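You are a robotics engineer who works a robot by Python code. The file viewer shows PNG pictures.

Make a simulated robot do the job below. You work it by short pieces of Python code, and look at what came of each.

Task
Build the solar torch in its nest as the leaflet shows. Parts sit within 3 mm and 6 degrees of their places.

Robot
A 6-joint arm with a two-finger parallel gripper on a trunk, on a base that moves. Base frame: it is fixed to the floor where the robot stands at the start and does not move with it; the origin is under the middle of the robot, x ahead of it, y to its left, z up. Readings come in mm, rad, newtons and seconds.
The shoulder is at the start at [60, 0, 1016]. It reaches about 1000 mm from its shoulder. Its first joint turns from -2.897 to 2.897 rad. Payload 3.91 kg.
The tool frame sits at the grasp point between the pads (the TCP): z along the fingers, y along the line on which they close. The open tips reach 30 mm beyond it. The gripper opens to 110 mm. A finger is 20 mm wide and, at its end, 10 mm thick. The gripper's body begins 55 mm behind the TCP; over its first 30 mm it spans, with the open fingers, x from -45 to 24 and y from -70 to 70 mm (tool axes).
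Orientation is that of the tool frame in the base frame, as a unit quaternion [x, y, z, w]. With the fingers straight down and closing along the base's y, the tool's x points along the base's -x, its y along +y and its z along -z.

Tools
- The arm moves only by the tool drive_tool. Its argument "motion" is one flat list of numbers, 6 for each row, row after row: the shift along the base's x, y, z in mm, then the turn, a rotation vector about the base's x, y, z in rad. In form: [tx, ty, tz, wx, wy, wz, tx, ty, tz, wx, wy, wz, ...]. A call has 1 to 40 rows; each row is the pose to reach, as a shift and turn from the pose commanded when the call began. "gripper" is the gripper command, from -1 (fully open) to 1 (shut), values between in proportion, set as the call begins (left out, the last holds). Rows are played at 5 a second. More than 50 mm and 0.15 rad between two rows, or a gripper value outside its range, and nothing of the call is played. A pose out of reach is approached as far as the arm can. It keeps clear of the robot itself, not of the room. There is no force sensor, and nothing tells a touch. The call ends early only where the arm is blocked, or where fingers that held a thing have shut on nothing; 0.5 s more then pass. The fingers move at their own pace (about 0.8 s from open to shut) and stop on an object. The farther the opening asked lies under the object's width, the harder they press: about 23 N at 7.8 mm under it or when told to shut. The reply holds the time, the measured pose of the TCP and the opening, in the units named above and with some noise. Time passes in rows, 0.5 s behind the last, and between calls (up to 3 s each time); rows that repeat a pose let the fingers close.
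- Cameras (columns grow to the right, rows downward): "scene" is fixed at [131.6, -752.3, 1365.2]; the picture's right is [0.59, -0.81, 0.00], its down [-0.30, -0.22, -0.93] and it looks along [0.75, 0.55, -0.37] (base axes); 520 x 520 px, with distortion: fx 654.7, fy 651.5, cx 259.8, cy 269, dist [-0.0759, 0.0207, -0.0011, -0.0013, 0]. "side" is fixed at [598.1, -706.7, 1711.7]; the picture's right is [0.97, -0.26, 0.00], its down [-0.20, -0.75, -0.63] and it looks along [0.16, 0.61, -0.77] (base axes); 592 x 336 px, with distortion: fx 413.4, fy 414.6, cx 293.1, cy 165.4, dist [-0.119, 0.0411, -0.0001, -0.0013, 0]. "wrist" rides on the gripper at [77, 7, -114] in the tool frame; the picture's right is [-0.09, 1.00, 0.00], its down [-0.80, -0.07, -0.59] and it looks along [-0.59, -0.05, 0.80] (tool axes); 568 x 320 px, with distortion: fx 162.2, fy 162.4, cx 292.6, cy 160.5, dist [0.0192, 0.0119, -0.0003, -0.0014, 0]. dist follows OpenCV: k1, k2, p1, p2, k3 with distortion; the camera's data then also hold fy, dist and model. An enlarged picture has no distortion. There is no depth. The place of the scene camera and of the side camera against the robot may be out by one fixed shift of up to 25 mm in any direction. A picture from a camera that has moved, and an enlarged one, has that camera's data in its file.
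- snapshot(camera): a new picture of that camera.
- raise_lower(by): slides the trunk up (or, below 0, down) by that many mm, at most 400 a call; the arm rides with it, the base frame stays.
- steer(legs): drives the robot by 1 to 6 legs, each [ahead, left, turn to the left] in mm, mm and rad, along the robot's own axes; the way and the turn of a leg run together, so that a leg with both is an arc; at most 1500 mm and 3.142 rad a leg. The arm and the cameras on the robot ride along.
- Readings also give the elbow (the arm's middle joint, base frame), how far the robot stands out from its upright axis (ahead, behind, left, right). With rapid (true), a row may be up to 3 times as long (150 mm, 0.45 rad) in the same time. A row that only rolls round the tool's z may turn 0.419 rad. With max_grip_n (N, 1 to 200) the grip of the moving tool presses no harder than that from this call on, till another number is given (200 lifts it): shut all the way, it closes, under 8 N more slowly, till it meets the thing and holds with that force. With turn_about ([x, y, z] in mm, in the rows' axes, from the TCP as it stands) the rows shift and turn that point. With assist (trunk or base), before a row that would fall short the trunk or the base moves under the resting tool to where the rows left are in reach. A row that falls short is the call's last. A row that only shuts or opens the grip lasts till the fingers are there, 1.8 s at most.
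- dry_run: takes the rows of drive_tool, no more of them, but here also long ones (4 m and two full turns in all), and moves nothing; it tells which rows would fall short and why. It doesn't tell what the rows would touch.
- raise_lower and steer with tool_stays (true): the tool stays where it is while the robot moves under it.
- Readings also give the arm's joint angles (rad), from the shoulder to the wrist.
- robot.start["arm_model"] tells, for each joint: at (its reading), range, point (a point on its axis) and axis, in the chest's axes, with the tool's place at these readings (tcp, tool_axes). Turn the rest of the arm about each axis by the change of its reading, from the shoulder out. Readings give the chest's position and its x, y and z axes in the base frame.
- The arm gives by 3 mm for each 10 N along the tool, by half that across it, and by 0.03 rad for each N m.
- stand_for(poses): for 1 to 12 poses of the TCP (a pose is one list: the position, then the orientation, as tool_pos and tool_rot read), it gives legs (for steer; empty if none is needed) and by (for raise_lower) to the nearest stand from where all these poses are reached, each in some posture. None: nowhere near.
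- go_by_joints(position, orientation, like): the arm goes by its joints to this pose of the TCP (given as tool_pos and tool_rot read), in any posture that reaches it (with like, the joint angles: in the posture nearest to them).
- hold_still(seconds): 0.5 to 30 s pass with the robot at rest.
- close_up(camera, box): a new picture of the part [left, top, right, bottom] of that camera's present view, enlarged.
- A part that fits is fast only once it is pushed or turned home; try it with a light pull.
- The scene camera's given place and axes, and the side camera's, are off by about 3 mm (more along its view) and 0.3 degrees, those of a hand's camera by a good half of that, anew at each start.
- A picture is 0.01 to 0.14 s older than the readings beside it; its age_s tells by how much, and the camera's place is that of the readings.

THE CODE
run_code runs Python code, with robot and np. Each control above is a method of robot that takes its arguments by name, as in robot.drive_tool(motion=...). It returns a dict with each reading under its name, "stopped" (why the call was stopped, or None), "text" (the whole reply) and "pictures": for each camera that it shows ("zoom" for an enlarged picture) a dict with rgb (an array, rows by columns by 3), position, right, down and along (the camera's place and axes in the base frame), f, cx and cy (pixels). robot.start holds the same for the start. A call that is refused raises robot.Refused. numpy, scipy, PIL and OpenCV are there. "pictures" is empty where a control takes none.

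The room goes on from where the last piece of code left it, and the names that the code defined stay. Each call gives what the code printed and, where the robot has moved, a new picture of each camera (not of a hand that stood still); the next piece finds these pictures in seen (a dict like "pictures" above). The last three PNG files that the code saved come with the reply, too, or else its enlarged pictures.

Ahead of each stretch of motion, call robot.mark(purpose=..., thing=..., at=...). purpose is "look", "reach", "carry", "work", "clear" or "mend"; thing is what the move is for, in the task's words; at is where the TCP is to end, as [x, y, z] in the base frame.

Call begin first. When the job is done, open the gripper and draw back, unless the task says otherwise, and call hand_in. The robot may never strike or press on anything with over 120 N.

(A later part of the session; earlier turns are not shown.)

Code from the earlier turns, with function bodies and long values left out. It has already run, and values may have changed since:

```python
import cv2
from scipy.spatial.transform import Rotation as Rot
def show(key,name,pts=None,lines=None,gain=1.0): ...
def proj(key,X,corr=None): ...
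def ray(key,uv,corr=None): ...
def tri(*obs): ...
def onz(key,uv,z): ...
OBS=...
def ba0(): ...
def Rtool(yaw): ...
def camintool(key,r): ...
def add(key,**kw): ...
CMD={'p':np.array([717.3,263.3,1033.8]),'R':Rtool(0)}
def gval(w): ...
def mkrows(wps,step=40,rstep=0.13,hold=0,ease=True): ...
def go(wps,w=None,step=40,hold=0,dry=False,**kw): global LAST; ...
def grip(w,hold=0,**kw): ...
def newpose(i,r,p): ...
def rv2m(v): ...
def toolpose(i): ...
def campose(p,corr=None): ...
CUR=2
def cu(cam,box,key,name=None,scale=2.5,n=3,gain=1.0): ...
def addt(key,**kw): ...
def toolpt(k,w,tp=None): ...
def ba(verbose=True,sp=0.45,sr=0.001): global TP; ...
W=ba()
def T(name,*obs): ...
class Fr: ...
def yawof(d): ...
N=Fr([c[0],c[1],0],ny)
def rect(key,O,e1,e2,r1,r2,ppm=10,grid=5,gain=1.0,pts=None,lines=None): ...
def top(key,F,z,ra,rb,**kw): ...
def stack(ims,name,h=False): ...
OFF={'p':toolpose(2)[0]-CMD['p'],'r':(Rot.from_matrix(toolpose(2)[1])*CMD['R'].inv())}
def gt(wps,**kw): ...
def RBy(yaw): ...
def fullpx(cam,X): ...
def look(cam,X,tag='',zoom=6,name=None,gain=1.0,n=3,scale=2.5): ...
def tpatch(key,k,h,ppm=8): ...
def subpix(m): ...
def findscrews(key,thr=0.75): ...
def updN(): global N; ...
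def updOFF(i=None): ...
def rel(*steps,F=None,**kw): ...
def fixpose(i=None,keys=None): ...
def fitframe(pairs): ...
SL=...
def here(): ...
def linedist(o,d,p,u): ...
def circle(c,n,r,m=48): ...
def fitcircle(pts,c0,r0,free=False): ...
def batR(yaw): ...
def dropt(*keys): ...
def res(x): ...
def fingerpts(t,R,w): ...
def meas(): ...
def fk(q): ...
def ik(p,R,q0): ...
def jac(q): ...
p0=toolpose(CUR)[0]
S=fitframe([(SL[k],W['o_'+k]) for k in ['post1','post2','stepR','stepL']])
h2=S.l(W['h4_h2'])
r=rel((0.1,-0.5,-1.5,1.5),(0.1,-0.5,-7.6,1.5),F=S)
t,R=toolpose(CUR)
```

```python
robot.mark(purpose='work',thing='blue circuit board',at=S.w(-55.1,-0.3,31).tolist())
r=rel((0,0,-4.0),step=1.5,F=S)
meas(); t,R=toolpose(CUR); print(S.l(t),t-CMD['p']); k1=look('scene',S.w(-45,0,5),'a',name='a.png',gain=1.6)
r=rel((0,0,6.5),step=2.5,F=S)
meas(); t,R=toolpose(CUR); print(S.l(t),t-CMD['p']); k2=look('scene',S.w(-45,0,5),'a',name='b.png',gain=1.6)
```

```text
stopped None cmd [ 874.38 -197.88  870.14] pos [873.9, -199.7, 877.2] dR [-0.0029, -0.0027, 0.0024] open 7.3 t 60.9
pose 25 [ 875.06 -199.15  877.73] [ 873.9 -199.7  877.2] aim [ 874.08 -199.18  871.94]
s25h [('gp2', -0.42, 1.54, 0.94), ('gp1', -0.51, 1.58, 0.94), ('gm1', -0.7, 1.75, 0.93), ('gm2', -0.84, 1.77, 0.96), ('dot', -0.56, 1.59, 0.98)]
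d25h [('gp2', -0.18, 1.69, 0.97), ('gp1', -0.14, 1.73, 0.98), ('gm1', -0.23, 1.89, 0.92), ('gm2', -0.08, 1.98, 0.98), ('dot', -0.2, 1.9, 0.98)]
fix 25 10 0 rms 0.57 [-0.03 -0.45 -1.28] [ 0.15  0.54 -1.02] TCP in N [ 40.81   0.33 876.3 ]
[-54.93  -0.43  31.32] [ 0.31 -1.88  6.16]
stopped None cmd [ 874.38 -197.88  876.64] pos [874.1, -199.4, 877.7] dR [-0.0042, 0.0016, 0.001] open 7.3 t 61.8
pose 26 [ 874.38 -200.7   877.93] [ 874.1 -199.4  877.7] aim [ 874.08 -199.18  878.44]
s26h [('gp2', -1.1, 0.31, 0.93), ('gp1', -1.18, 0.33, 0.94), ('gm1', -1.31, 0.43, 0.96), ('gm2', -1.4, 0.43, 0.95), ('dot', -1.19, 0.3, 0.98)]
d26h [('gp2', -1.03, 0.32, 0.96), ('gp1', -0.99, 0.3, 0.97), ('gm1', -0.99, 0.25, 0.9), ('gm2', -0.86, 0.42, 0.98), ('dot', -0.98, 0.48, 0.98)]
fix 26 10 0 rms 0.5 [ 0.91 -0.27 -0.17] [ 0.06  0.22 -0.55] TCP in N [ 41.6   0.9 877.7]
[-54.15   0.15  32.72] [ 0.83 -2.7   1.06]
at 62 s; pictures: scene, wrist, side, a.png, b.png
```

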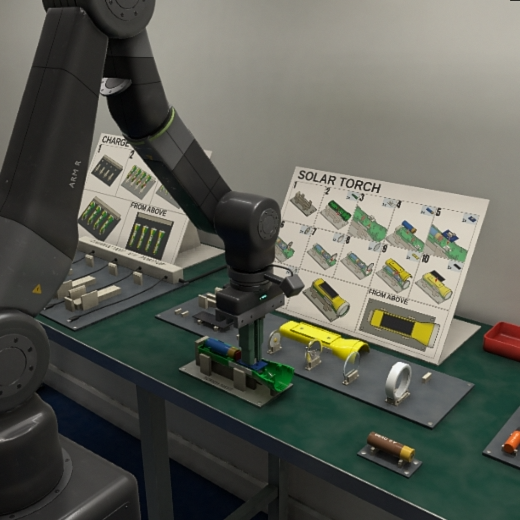

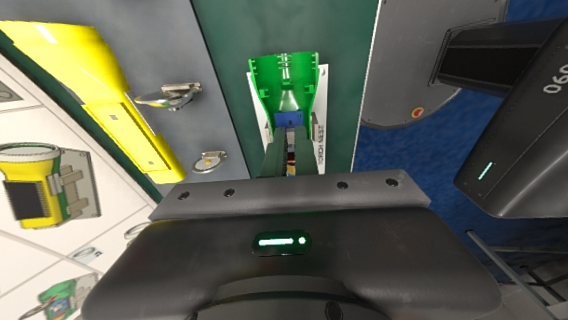

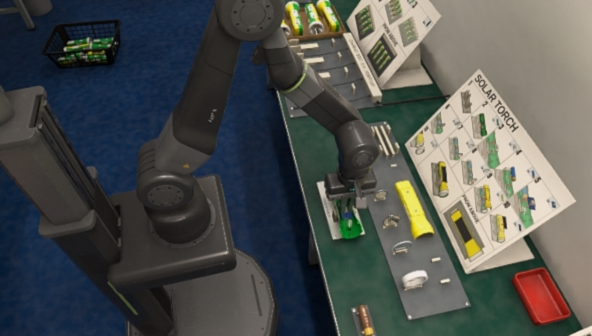

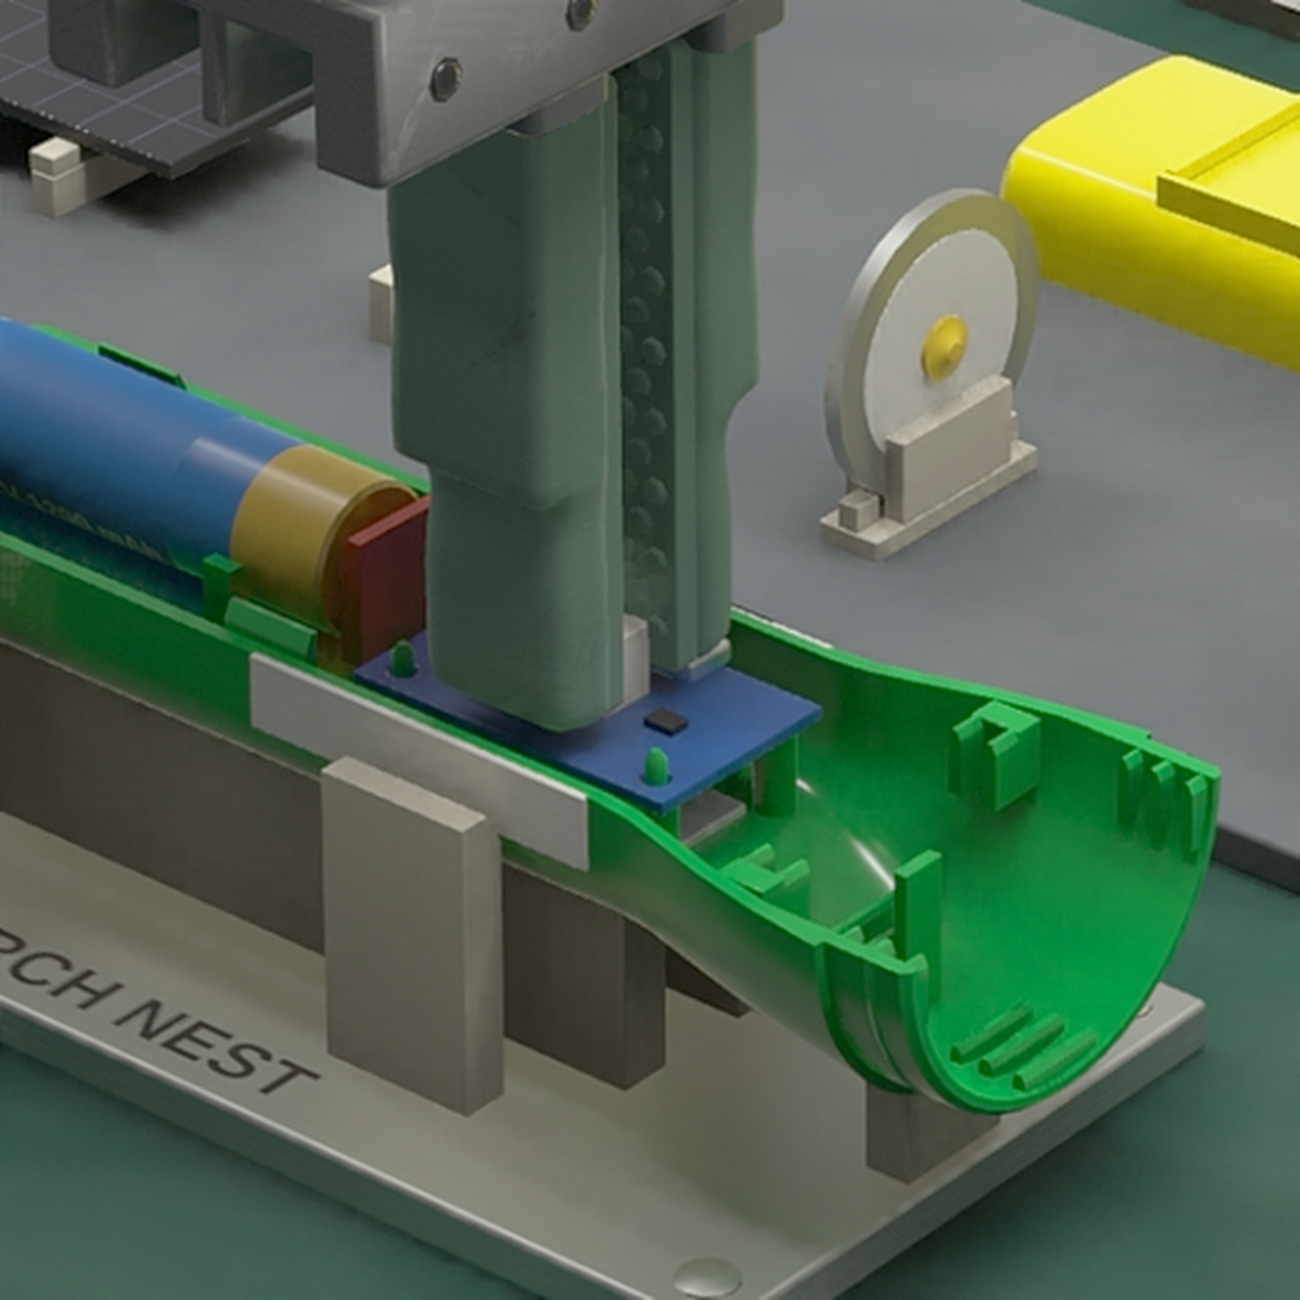

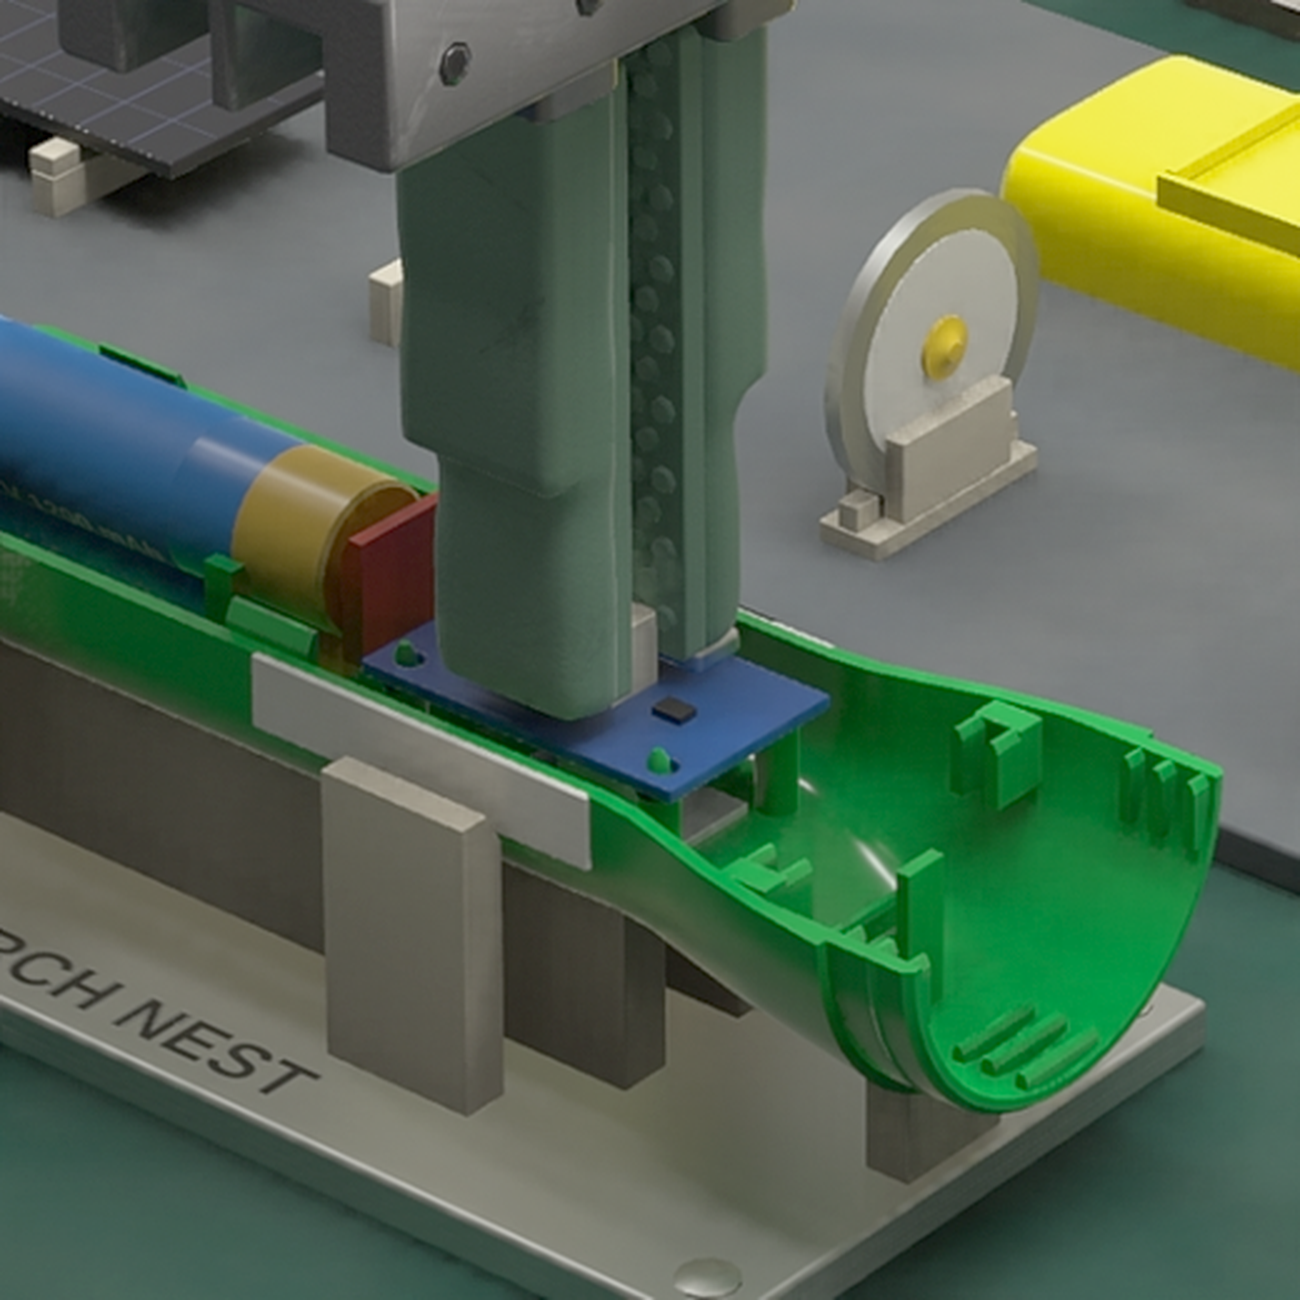

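```python
r=rel((-0.3,-0.2,-2.5,1.5),(-0.3,-0.2,-8.0,2),F=S)
meas(); t,R=toolpose(CUR); print(S.l(t),t-CMD['p']); k1=look('scene',S.w(-45,0,5),'a',name='a.png',gain=1.6)
led=fitcircle([('w21_l',(1120,410)),('w21_l',(337,470)),('w21_l',(715,671)),('w21_l',(1090,320)),('w21_l',(375,362)),('w21_l',(440,615)),('w21_l',(1000,580)),('w4_p',(324,262)),('w4_p',(450,291)),('w4_p',(741,175)),('w4_p',(400,202)),('w4_p',(620,255)),('s_r',(358,380)),('s_r',(290,264)),('s_r',(117,520)),('s_r',(170,355)),('d_p',(631,458)),('d_p',(422,505)),('d_p',(560,421))],N.w(0,110,827),19,free=True)
ref=fitcircle([('w12_r',(700,72)),('w12_r',(560,746)),('w12_r',(794,270)),('w12_r',(765,465)),('w12_r',(690,625)),('w12_r',(463,625)),('w12_r',(625,107)),('s_r',(1079,560)),('s_r',(992,412)),('s_r',(779,780)),('s_r',(855,520)),('w4_y',(317,168)),('d_r',(677,190)),('d_r',(402,265))],N.w(90,110,832),24,free=True)
len_=fitcircle([('w12_a',(1283,592)),('w12_a',(1282,250)),('w12_b',(1329,22)),('w13_a',(1283,650)),('w13_a',(1322,250)),('s_z',(365,292)),('s_z',(448,420)),('s_z',(158,660)),('s_z',(230,415)),('d_z',(550,25)),('d_z',(610,62)),('d_z',(331,140)),('d_z',(430,52))],N.w(162,110,832),24,free=True)
def circ(x,d=0,r=None):
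    n=N.R@np.array([1,x[4],x[5]]); return circle(x[:3]+n*d,n,r or x[3])
show('w21_l','b.png',lines=[circ(led),circ(led,-2.5)]); show('w12_r','c.png',lines=[circ(ref),circ(ref,-2),circ(ref,0,20.3),circ(ref,-14,5)])
```

```text
stopped None cmd [ 874.2  -197.57  868.64] pos [874.4, -199.5, 875.9] dR [-0.0028, 0.0001, 0.001] open 7.3 t 63.0
pose 27 [ 874.32 -199.15  876.65] [ 874.4 -199.5  875.9] aim [ 873.9  -198.87  870.44]
s27h [('gp2', -0.42, 0.46, 0.93), ('gp1', -0.46, 0.49, 0.95), ('gm1', -0.61, 0.53, 0.95), ('gm2', -0.67, 0.57, 0.96), ('dot', -0.48, 0.46, 0.98)]
d27h [('gp2', -0.18, 0.54, 0.96), ('gp1', -0.17, 0.6, 0.97), ('gm1', -0.17, 0.59, 0.9), ('gm2', -0.03, 0.65, 0.98), ('dot', -0.16, 0.72, 0.98)]
fix 27 10 0 rms 0.42 [ 0.02 -0.36 -0.2 ] [ 0.08  0.15 -0.46] TCP in N [ 40.68  -0.   876.22]
[-55.06  -0.76  31.24] [ 0.17 -2.04  7.59]
circle [  2.22 109.86 826.9 ] r 19.1 tilt [ 0.03 -2.37] res 6.4
circle [ 86.5  109.77 833.15] r 24.37 tilt [-0.42 -0.82] res 5.0
circle [160.91 110.91 832.4 ] r 24.58 tilt [-0.14  0.53] res 4.5
at 63 s; pictures: scene, wrist, side, a.png, b.png, c.png
```

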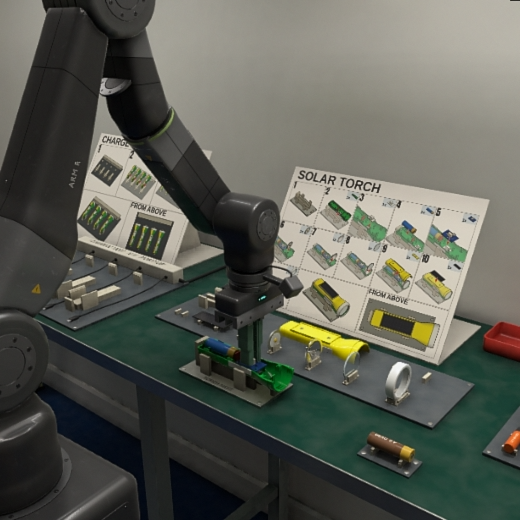

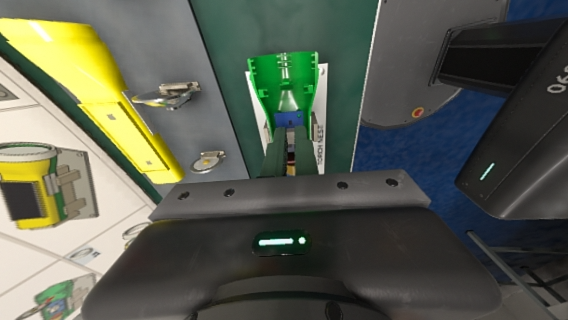

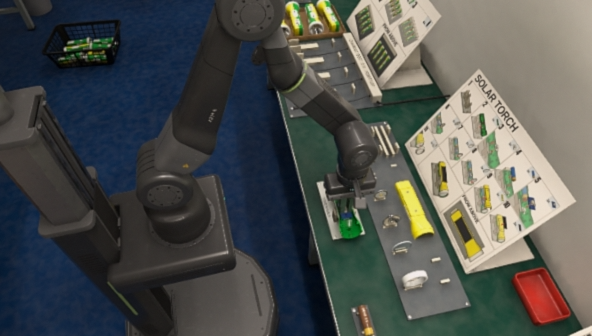

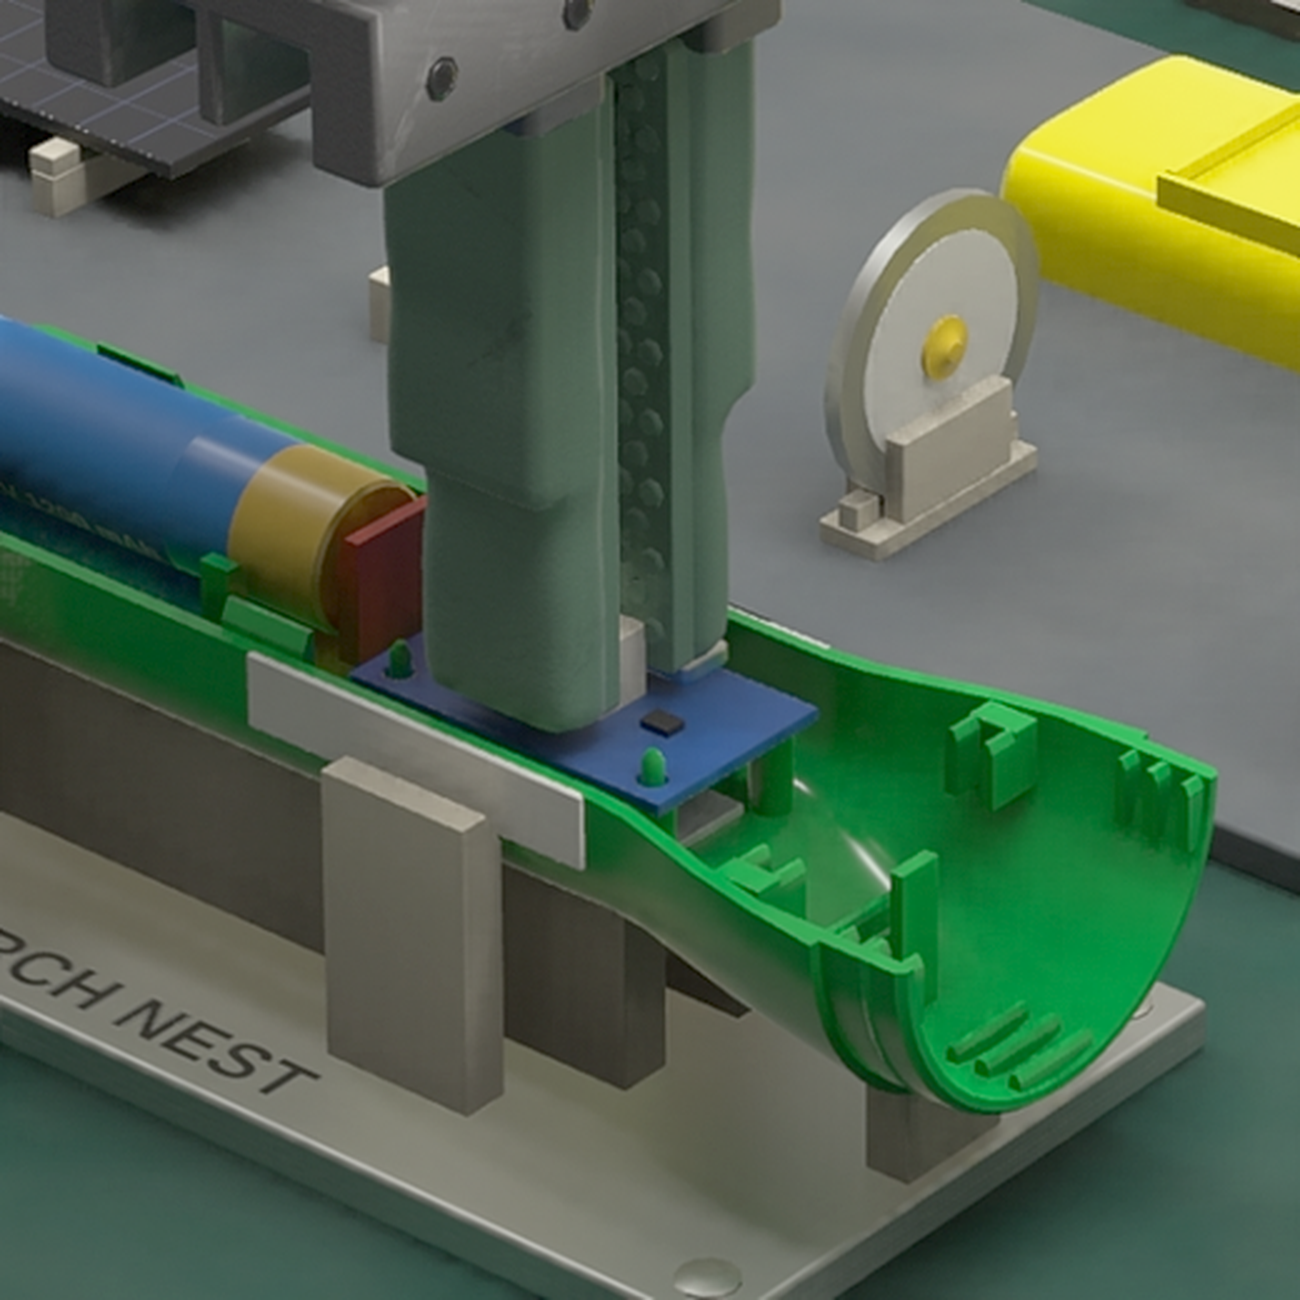

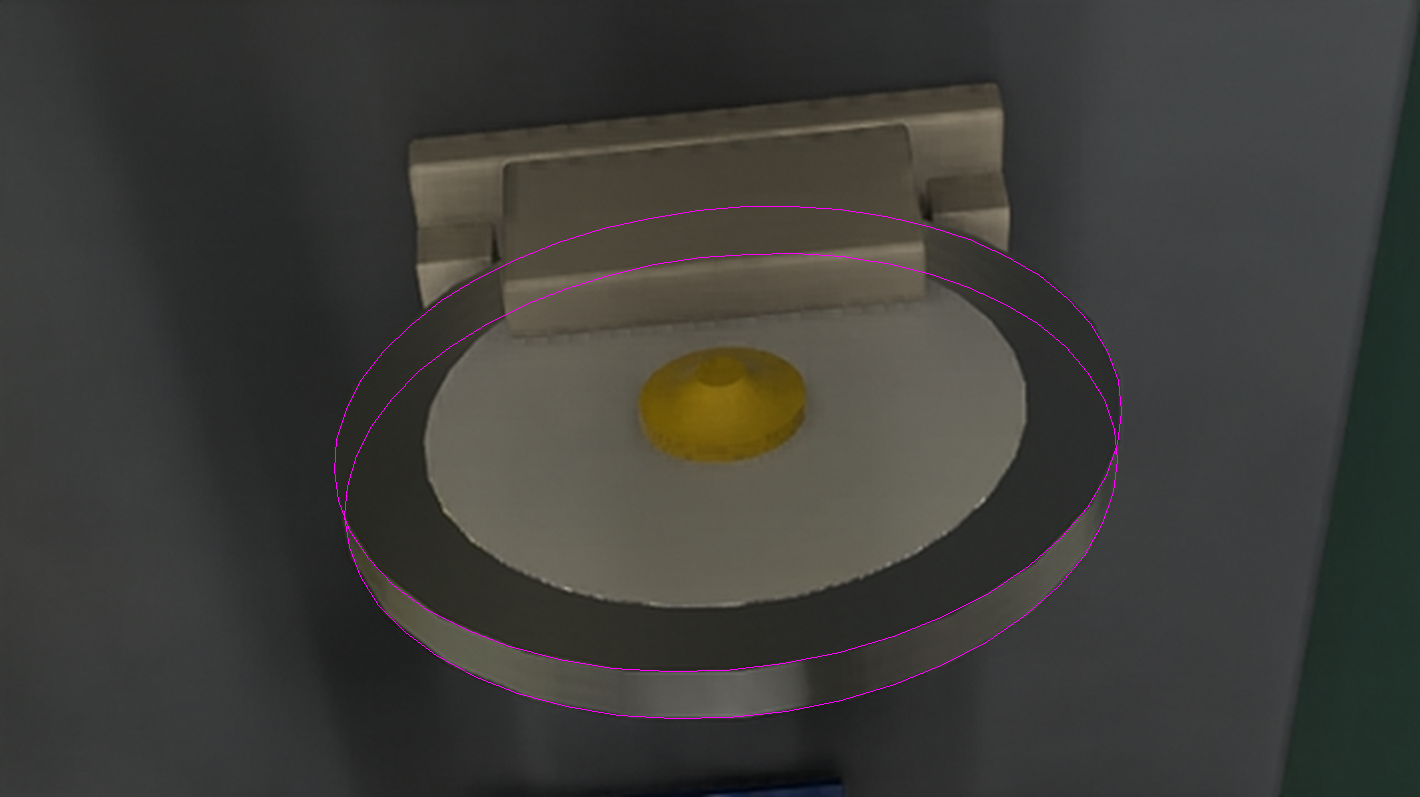

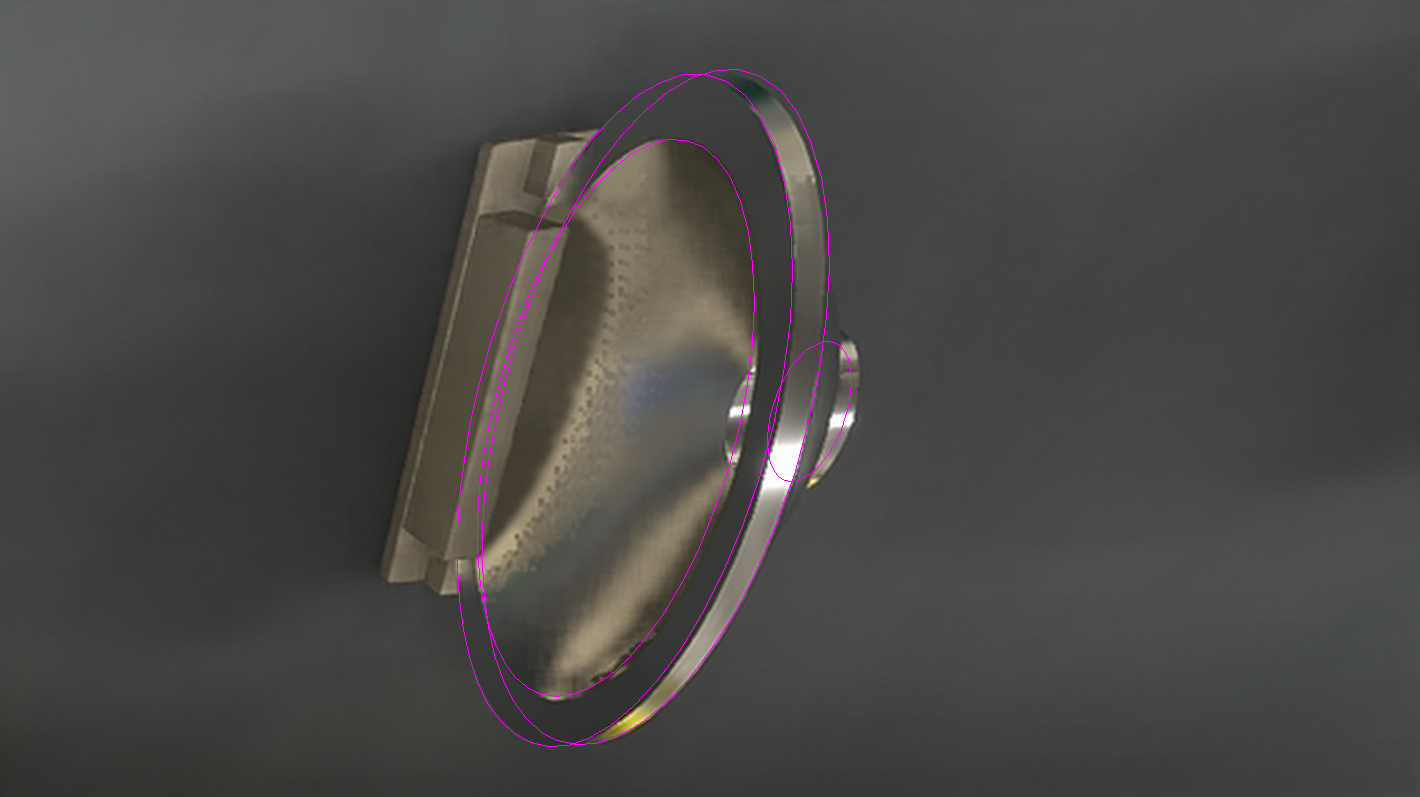

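```python
robot.mark(purpose='clear',thing='blue circuit board',at=S.w(-55,0,55).tolist())
r=rel((0,0,3.5),w=14,F=S)
R0=Rtool(N.yaw)
OFF['p']=np.array([-0.2,-1.8,1.5]); OFF['r']=Rot.from_rotvec([0.0,0.002,0.0])
wps=[(S.w(-55,-0.5,50),None,10),(S.w(-55,22,68),RBy(N.yaw-0.3),30),(N.w(3,104,900),Rtool(N.yaw+0.1),40),(N.w(1.1,109.9,888),R0,10),(N.w(1.1,109.9,879),R0,5)]
robot.mark(purpose='reach',thing='LED disc',at=N.w(1.1,109.9,866).tolist())
r=gt(wps)
meas(); t,R=toolpose(CUR); print(N.l(t),(Rot.from_matrix(R)*R0.inv()).as_rotvec()*1000,t-CMD['p'])
cu('wrist',[240,95,340,151],'w%d_a'%CUR,'a.png',gain=1.2); look('scene',S.w(-35,0,0),'a',name='b.png',gain=1.5,n=4); look('side',S.w(-35,0,0),'a',name='c.png',gain=1.3,n=4)
```

```text
stopped None cmd [ 874.2  -197.57  872.14] pos [874.1, -199.5, 875.8] dR [-0.0029, -0.0027, -0.0019] open 14.1 t 63.9
stopped None cmd [ 986.8  -165.42  877.5 ] pos [986.6, -166.9, 878.5] dR [-0.002, 0.0021, -0.0033] open 14.0 t 68.1
pose 28 [ 986.58 -165.74  878.23] [ 986.6 -166.9  878.5] aim [ 986.6  -167.22  879.  ]
s28h [('gp2', -0.37, 0.66, 0.95), ('gp1', -0.4, 0.65, 0.95), ('gm1', -0.36, 0.63, 0.96), ('gm2', -0.38, 0.62, 0.96), ('dot', -0.38, 0.63, 0.99)]
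d28h [('gp1', -1.02, 0.31, 0.95), ('gm1', -0.73, 0.63, 0.97), ('gm2', -0.84, 0.66, 0.96), ('dot', -0.97, 0.75, 0.91)]
fix 28 9 0 rms 0.92 [-0.08 -0.53 -0.63] [ 0.21 -0.06  0.12] TCP in N [  0.51 109.77 877.69]
[  0.51 109.77 877.69] [-2.71  1.39 -1.73] [-0.29 -1.2   0.19]
at 68 s; pictures: scene, wrist, side, a.png, b.png, c.png
```

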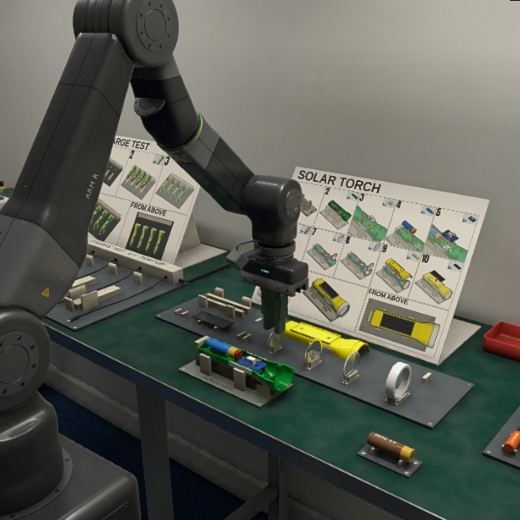

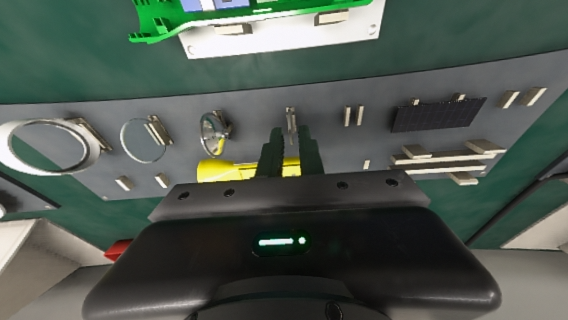

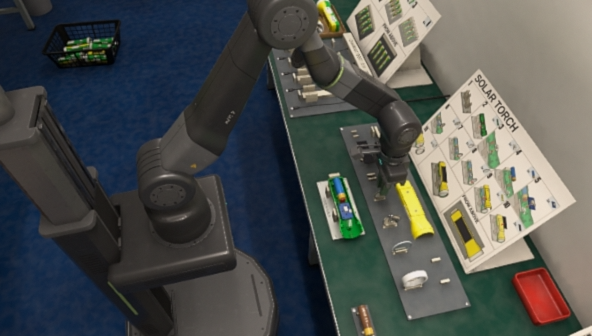

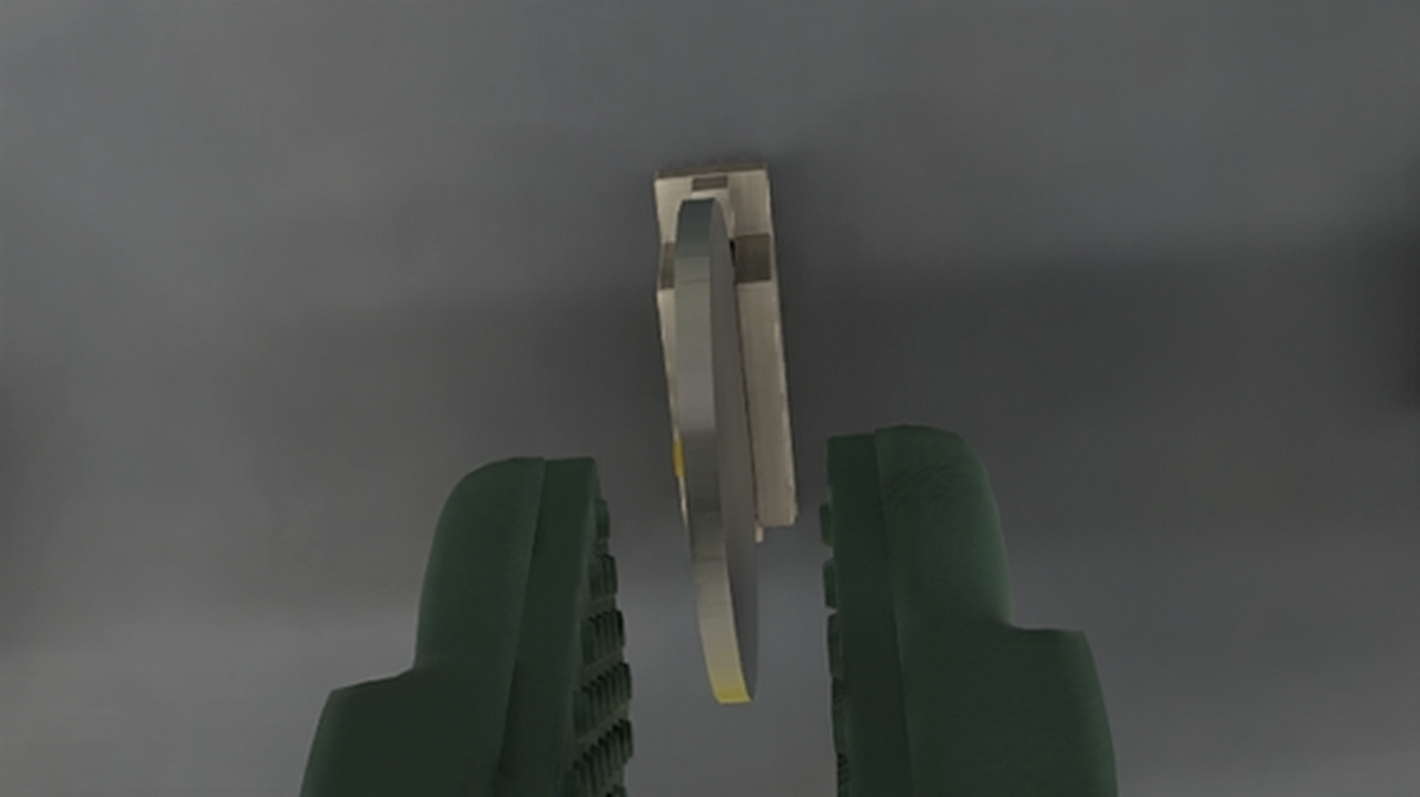

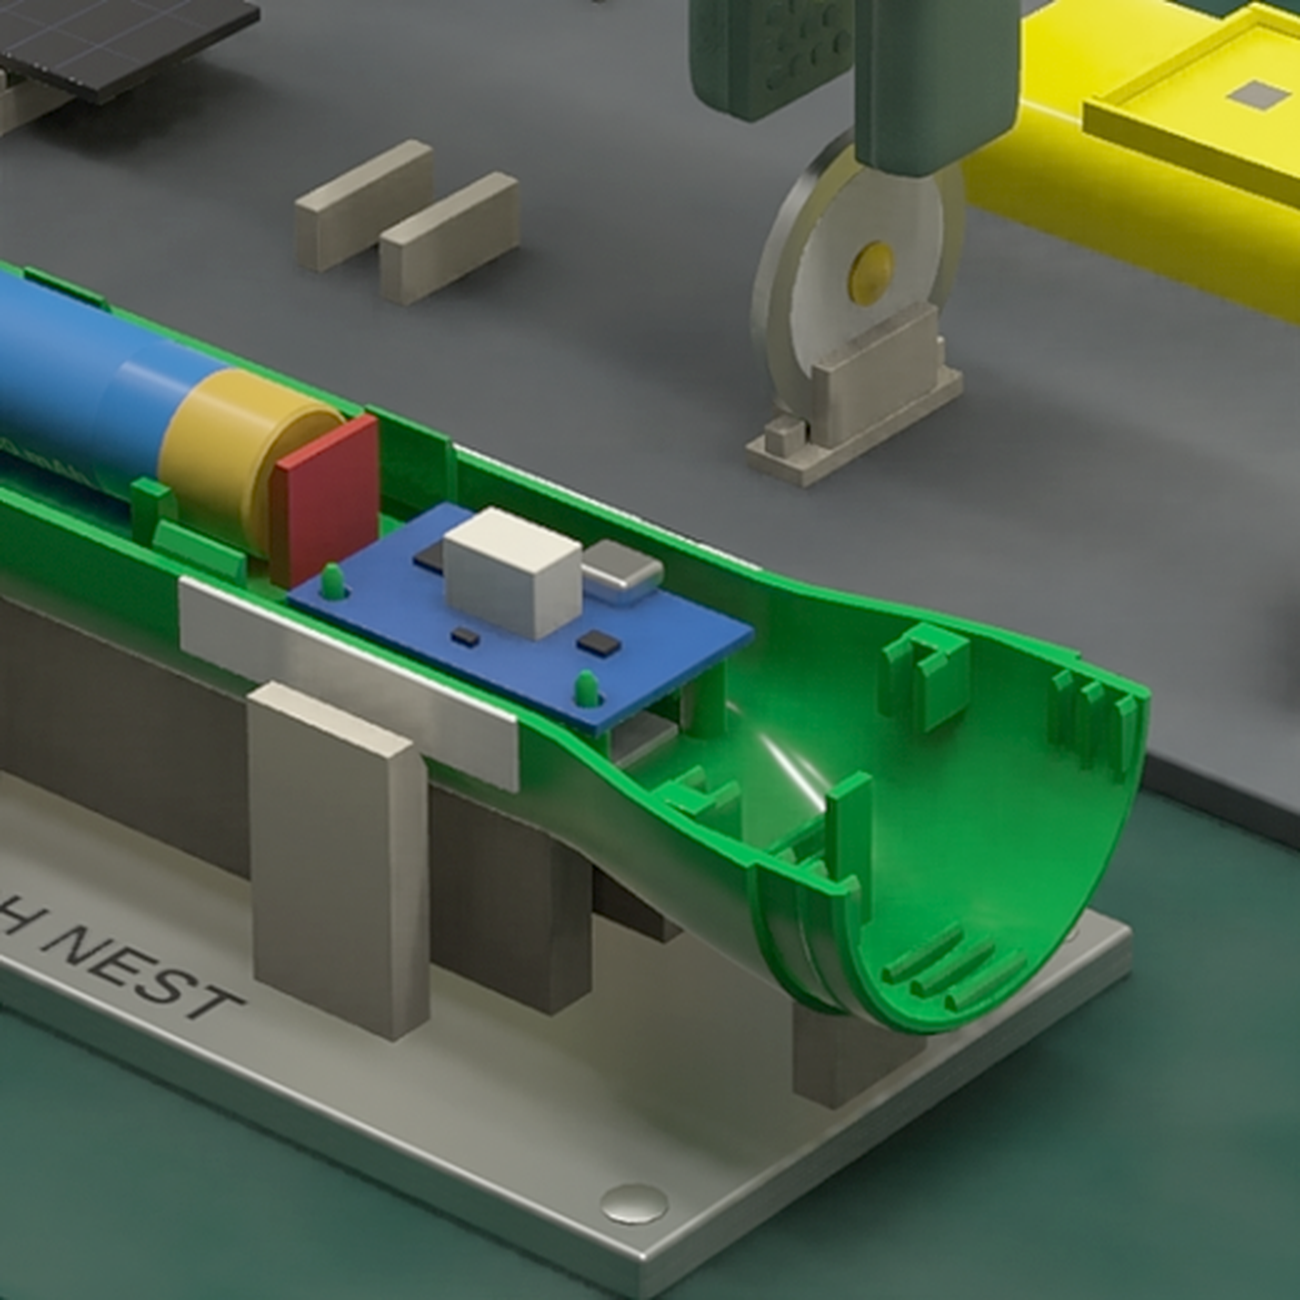

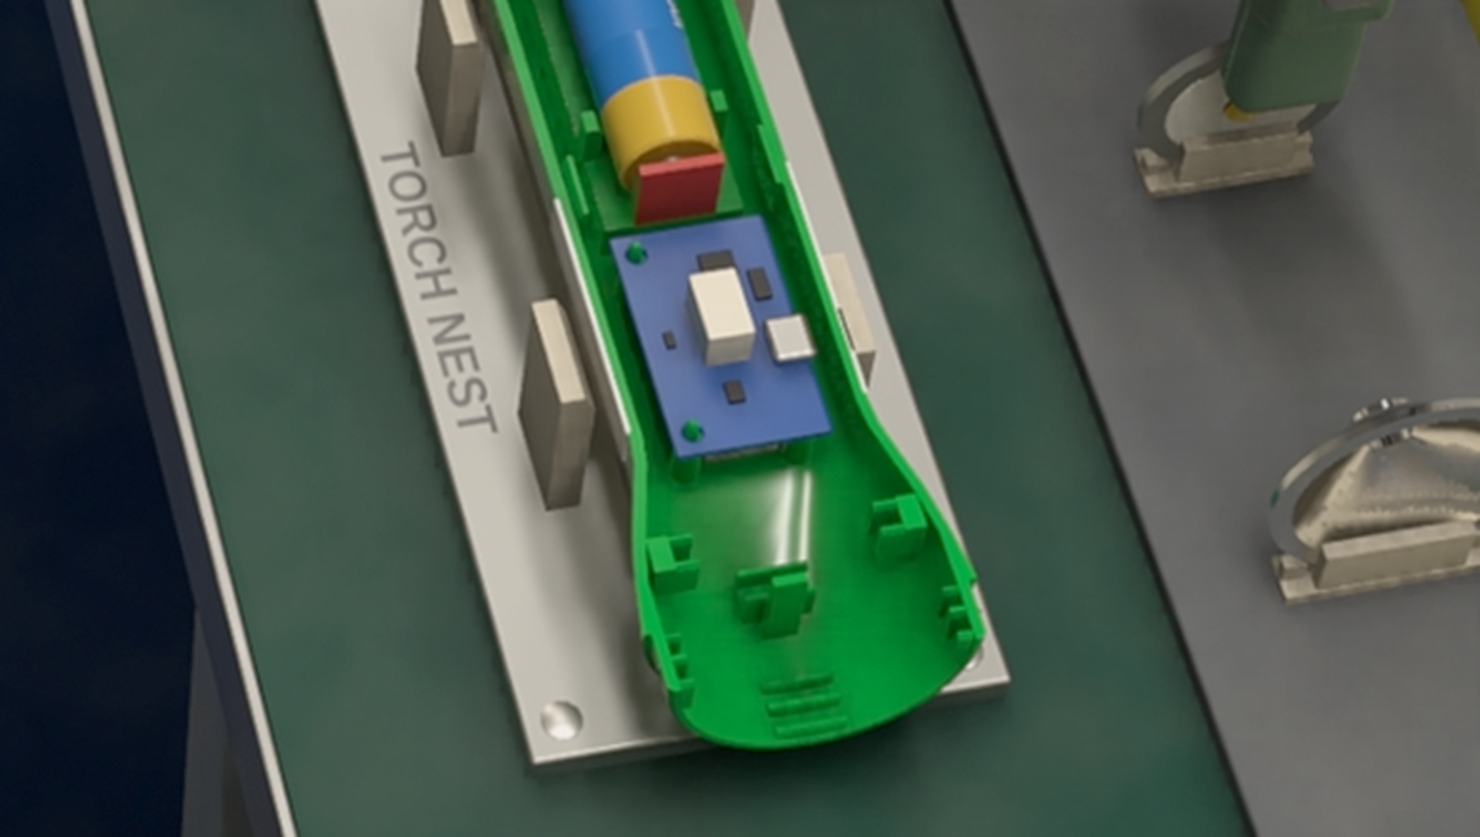

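```python
Sref=S
def track(keys,pts,h=5,Sg=None):
    Sg=Sg or S; pairs=[]
    for key in keys:
        refk={'s':'s21a','d':'d21a'}[key[0]]
        for p in pts:
            A=np.array(top(refk,Sref,p[2],(p[0]-h,p[0]+h),(p[1]-h,p[1]+h),ppm=8,grid=0,gain=1.4)).astype(np.float32)
            Bm=np.array(top(key,Sg,p[2],(p[0]-h-3,p[0]+h+3),(p[1]-h-3,p[1]+h+3),ppm=8,grid=0,gain=1.4)).astype(np.float32)
            f=lambda I: I[...,1]-cv2.GaussianBlur(I[...,1],(0,0),8)
            i,j,s=subpix(cv2.matchTemplate(f(Bm),f(A),cv2.TM_CCOEFF_NORMED)); d=np.array([(i-24)/8,-(j-24)/8,0])
            print('  ',key,p,d[:2],round(float(s),2))
            if s>0.7: pairs.append((p,Sg.w(np.array(p)+d)))
    return fitframe(pairs)
TPTS=[(-14,20,0),(5,24,0),(4,-26,0),(-14,-20,0),(-84,-19,0),(-82,0,9)]
S=track(['s28a','d28a'],TPTS)
c1=N.l(onz('w28_a',(654,180),807.7)); c2=N.l(onz('w28_a',(768,170),807.7)); c3=N.l(onz('w28_a',(657,291),818.5)); c4=N.l(onz('w28_a',(777,281),818.5)); print(c1,c2,c3,c4)
ac=(c1[0]+c2[0]+c3[0]+c4[0])/4; e=N.l(toolpose(28)[0]); print(ac,e)
cu('wrist',[180,100,280,156],'w28_r'); cu('wrist',[380,85,500,153],'w28_p')
r=rel((ac+0.1-e[0],0,-12.4),step=3)
meas(); t,R=toolpose(CUR); print(N.l(t),(Rot.from_matrix(R)*R0.inv()).as_rotvec()*1000,t-CMD['p'])
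cu('wrist',[240,95,340,151],'w%d_a'%CUR,'a.png',gain=1.2); show('w28_r','b.png')
```

```text
s28a (-14, 20, 0) [-0.33  0.92] 0.95
   s28a (5, 24, 0) [-0.36  1.01] 0.98
   s28a (4, -26, 0) [-0.13  1.  ] 0.98
   s28a (-14, -20, 0) [-0.06  0.89] 0.81
   s28a (-84, -19, 0) [-0.11  0.5 ] 0.99
   s28a (-82, 0, 9) [-0.23  0.5 ] 0.82
   d28a (-14, 20, 0) [-0.17  0.86] 0.96
   d28a (5, 24, 0) [-0.12  0.77] 0.79
   d28a (4, -26, 0) [0.08 0.9 ] 0.96
   d28a (-14, -20, 0) [0.08 0.78] 0.92
   d28a (-84, -19, 0) [-0.1   0.44] 0.97
   d28a (-82, 0, 9) [-0.22  0.42] 0.86
frame in N [ 95.59   1.39 844.98] -7.918613051261257e-05 res 0.18008695910441475
[  5.04  95.3  807.7 ] [ -4.14  95.33 807.7 ] [  5.03 100.36 818.5 ] [ -4.34 100.41 818.5 ]
0.39741060568879294 [  0.51 109.77 877.69]
stopped None cmd [ 986.8  -165.41  865.1 ] pos [985.1, -166.9, 866.5] dR [-0.002, 0.0021, -0.0033] open 14.0 t 69.4
pose 29 [ 986.15 -165.96  867.69] [ 985.1 -166.9  866.5] aim [ 986.6  -167.21  866.6 ]
s29h [('gp2', -1.02, 0.84, 0.94), ('gp1', -1.04, 0.83, 0.94), ('gm1', -1.07, 0.73, 0.94), ('gm2', -1.1, 0.73, 0.96), ('dot', -1.08, 0.82, 0.99)]
d29h [('gp1', -2.23, -0.53, 0.96), ('gm1', -2.07, -0.7, 0.95), ('gm2', -2.3, -0.61, 0.95), ('dot', -2.26, -0.13, 0.87)]
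fix 29 9 0 rms 1.05 [ 0.52 -0.74 -1.11] [ 0.13 -0.04  0.87] TCP in N [  0.89 109.64 866.22]
[  0.89 109.64 866.22] [-2.72  1.02 -1.87] [-0.44 -1.58  1.12]
at 69 s; pictures: scene, wrist, side, a.png, b.png
```

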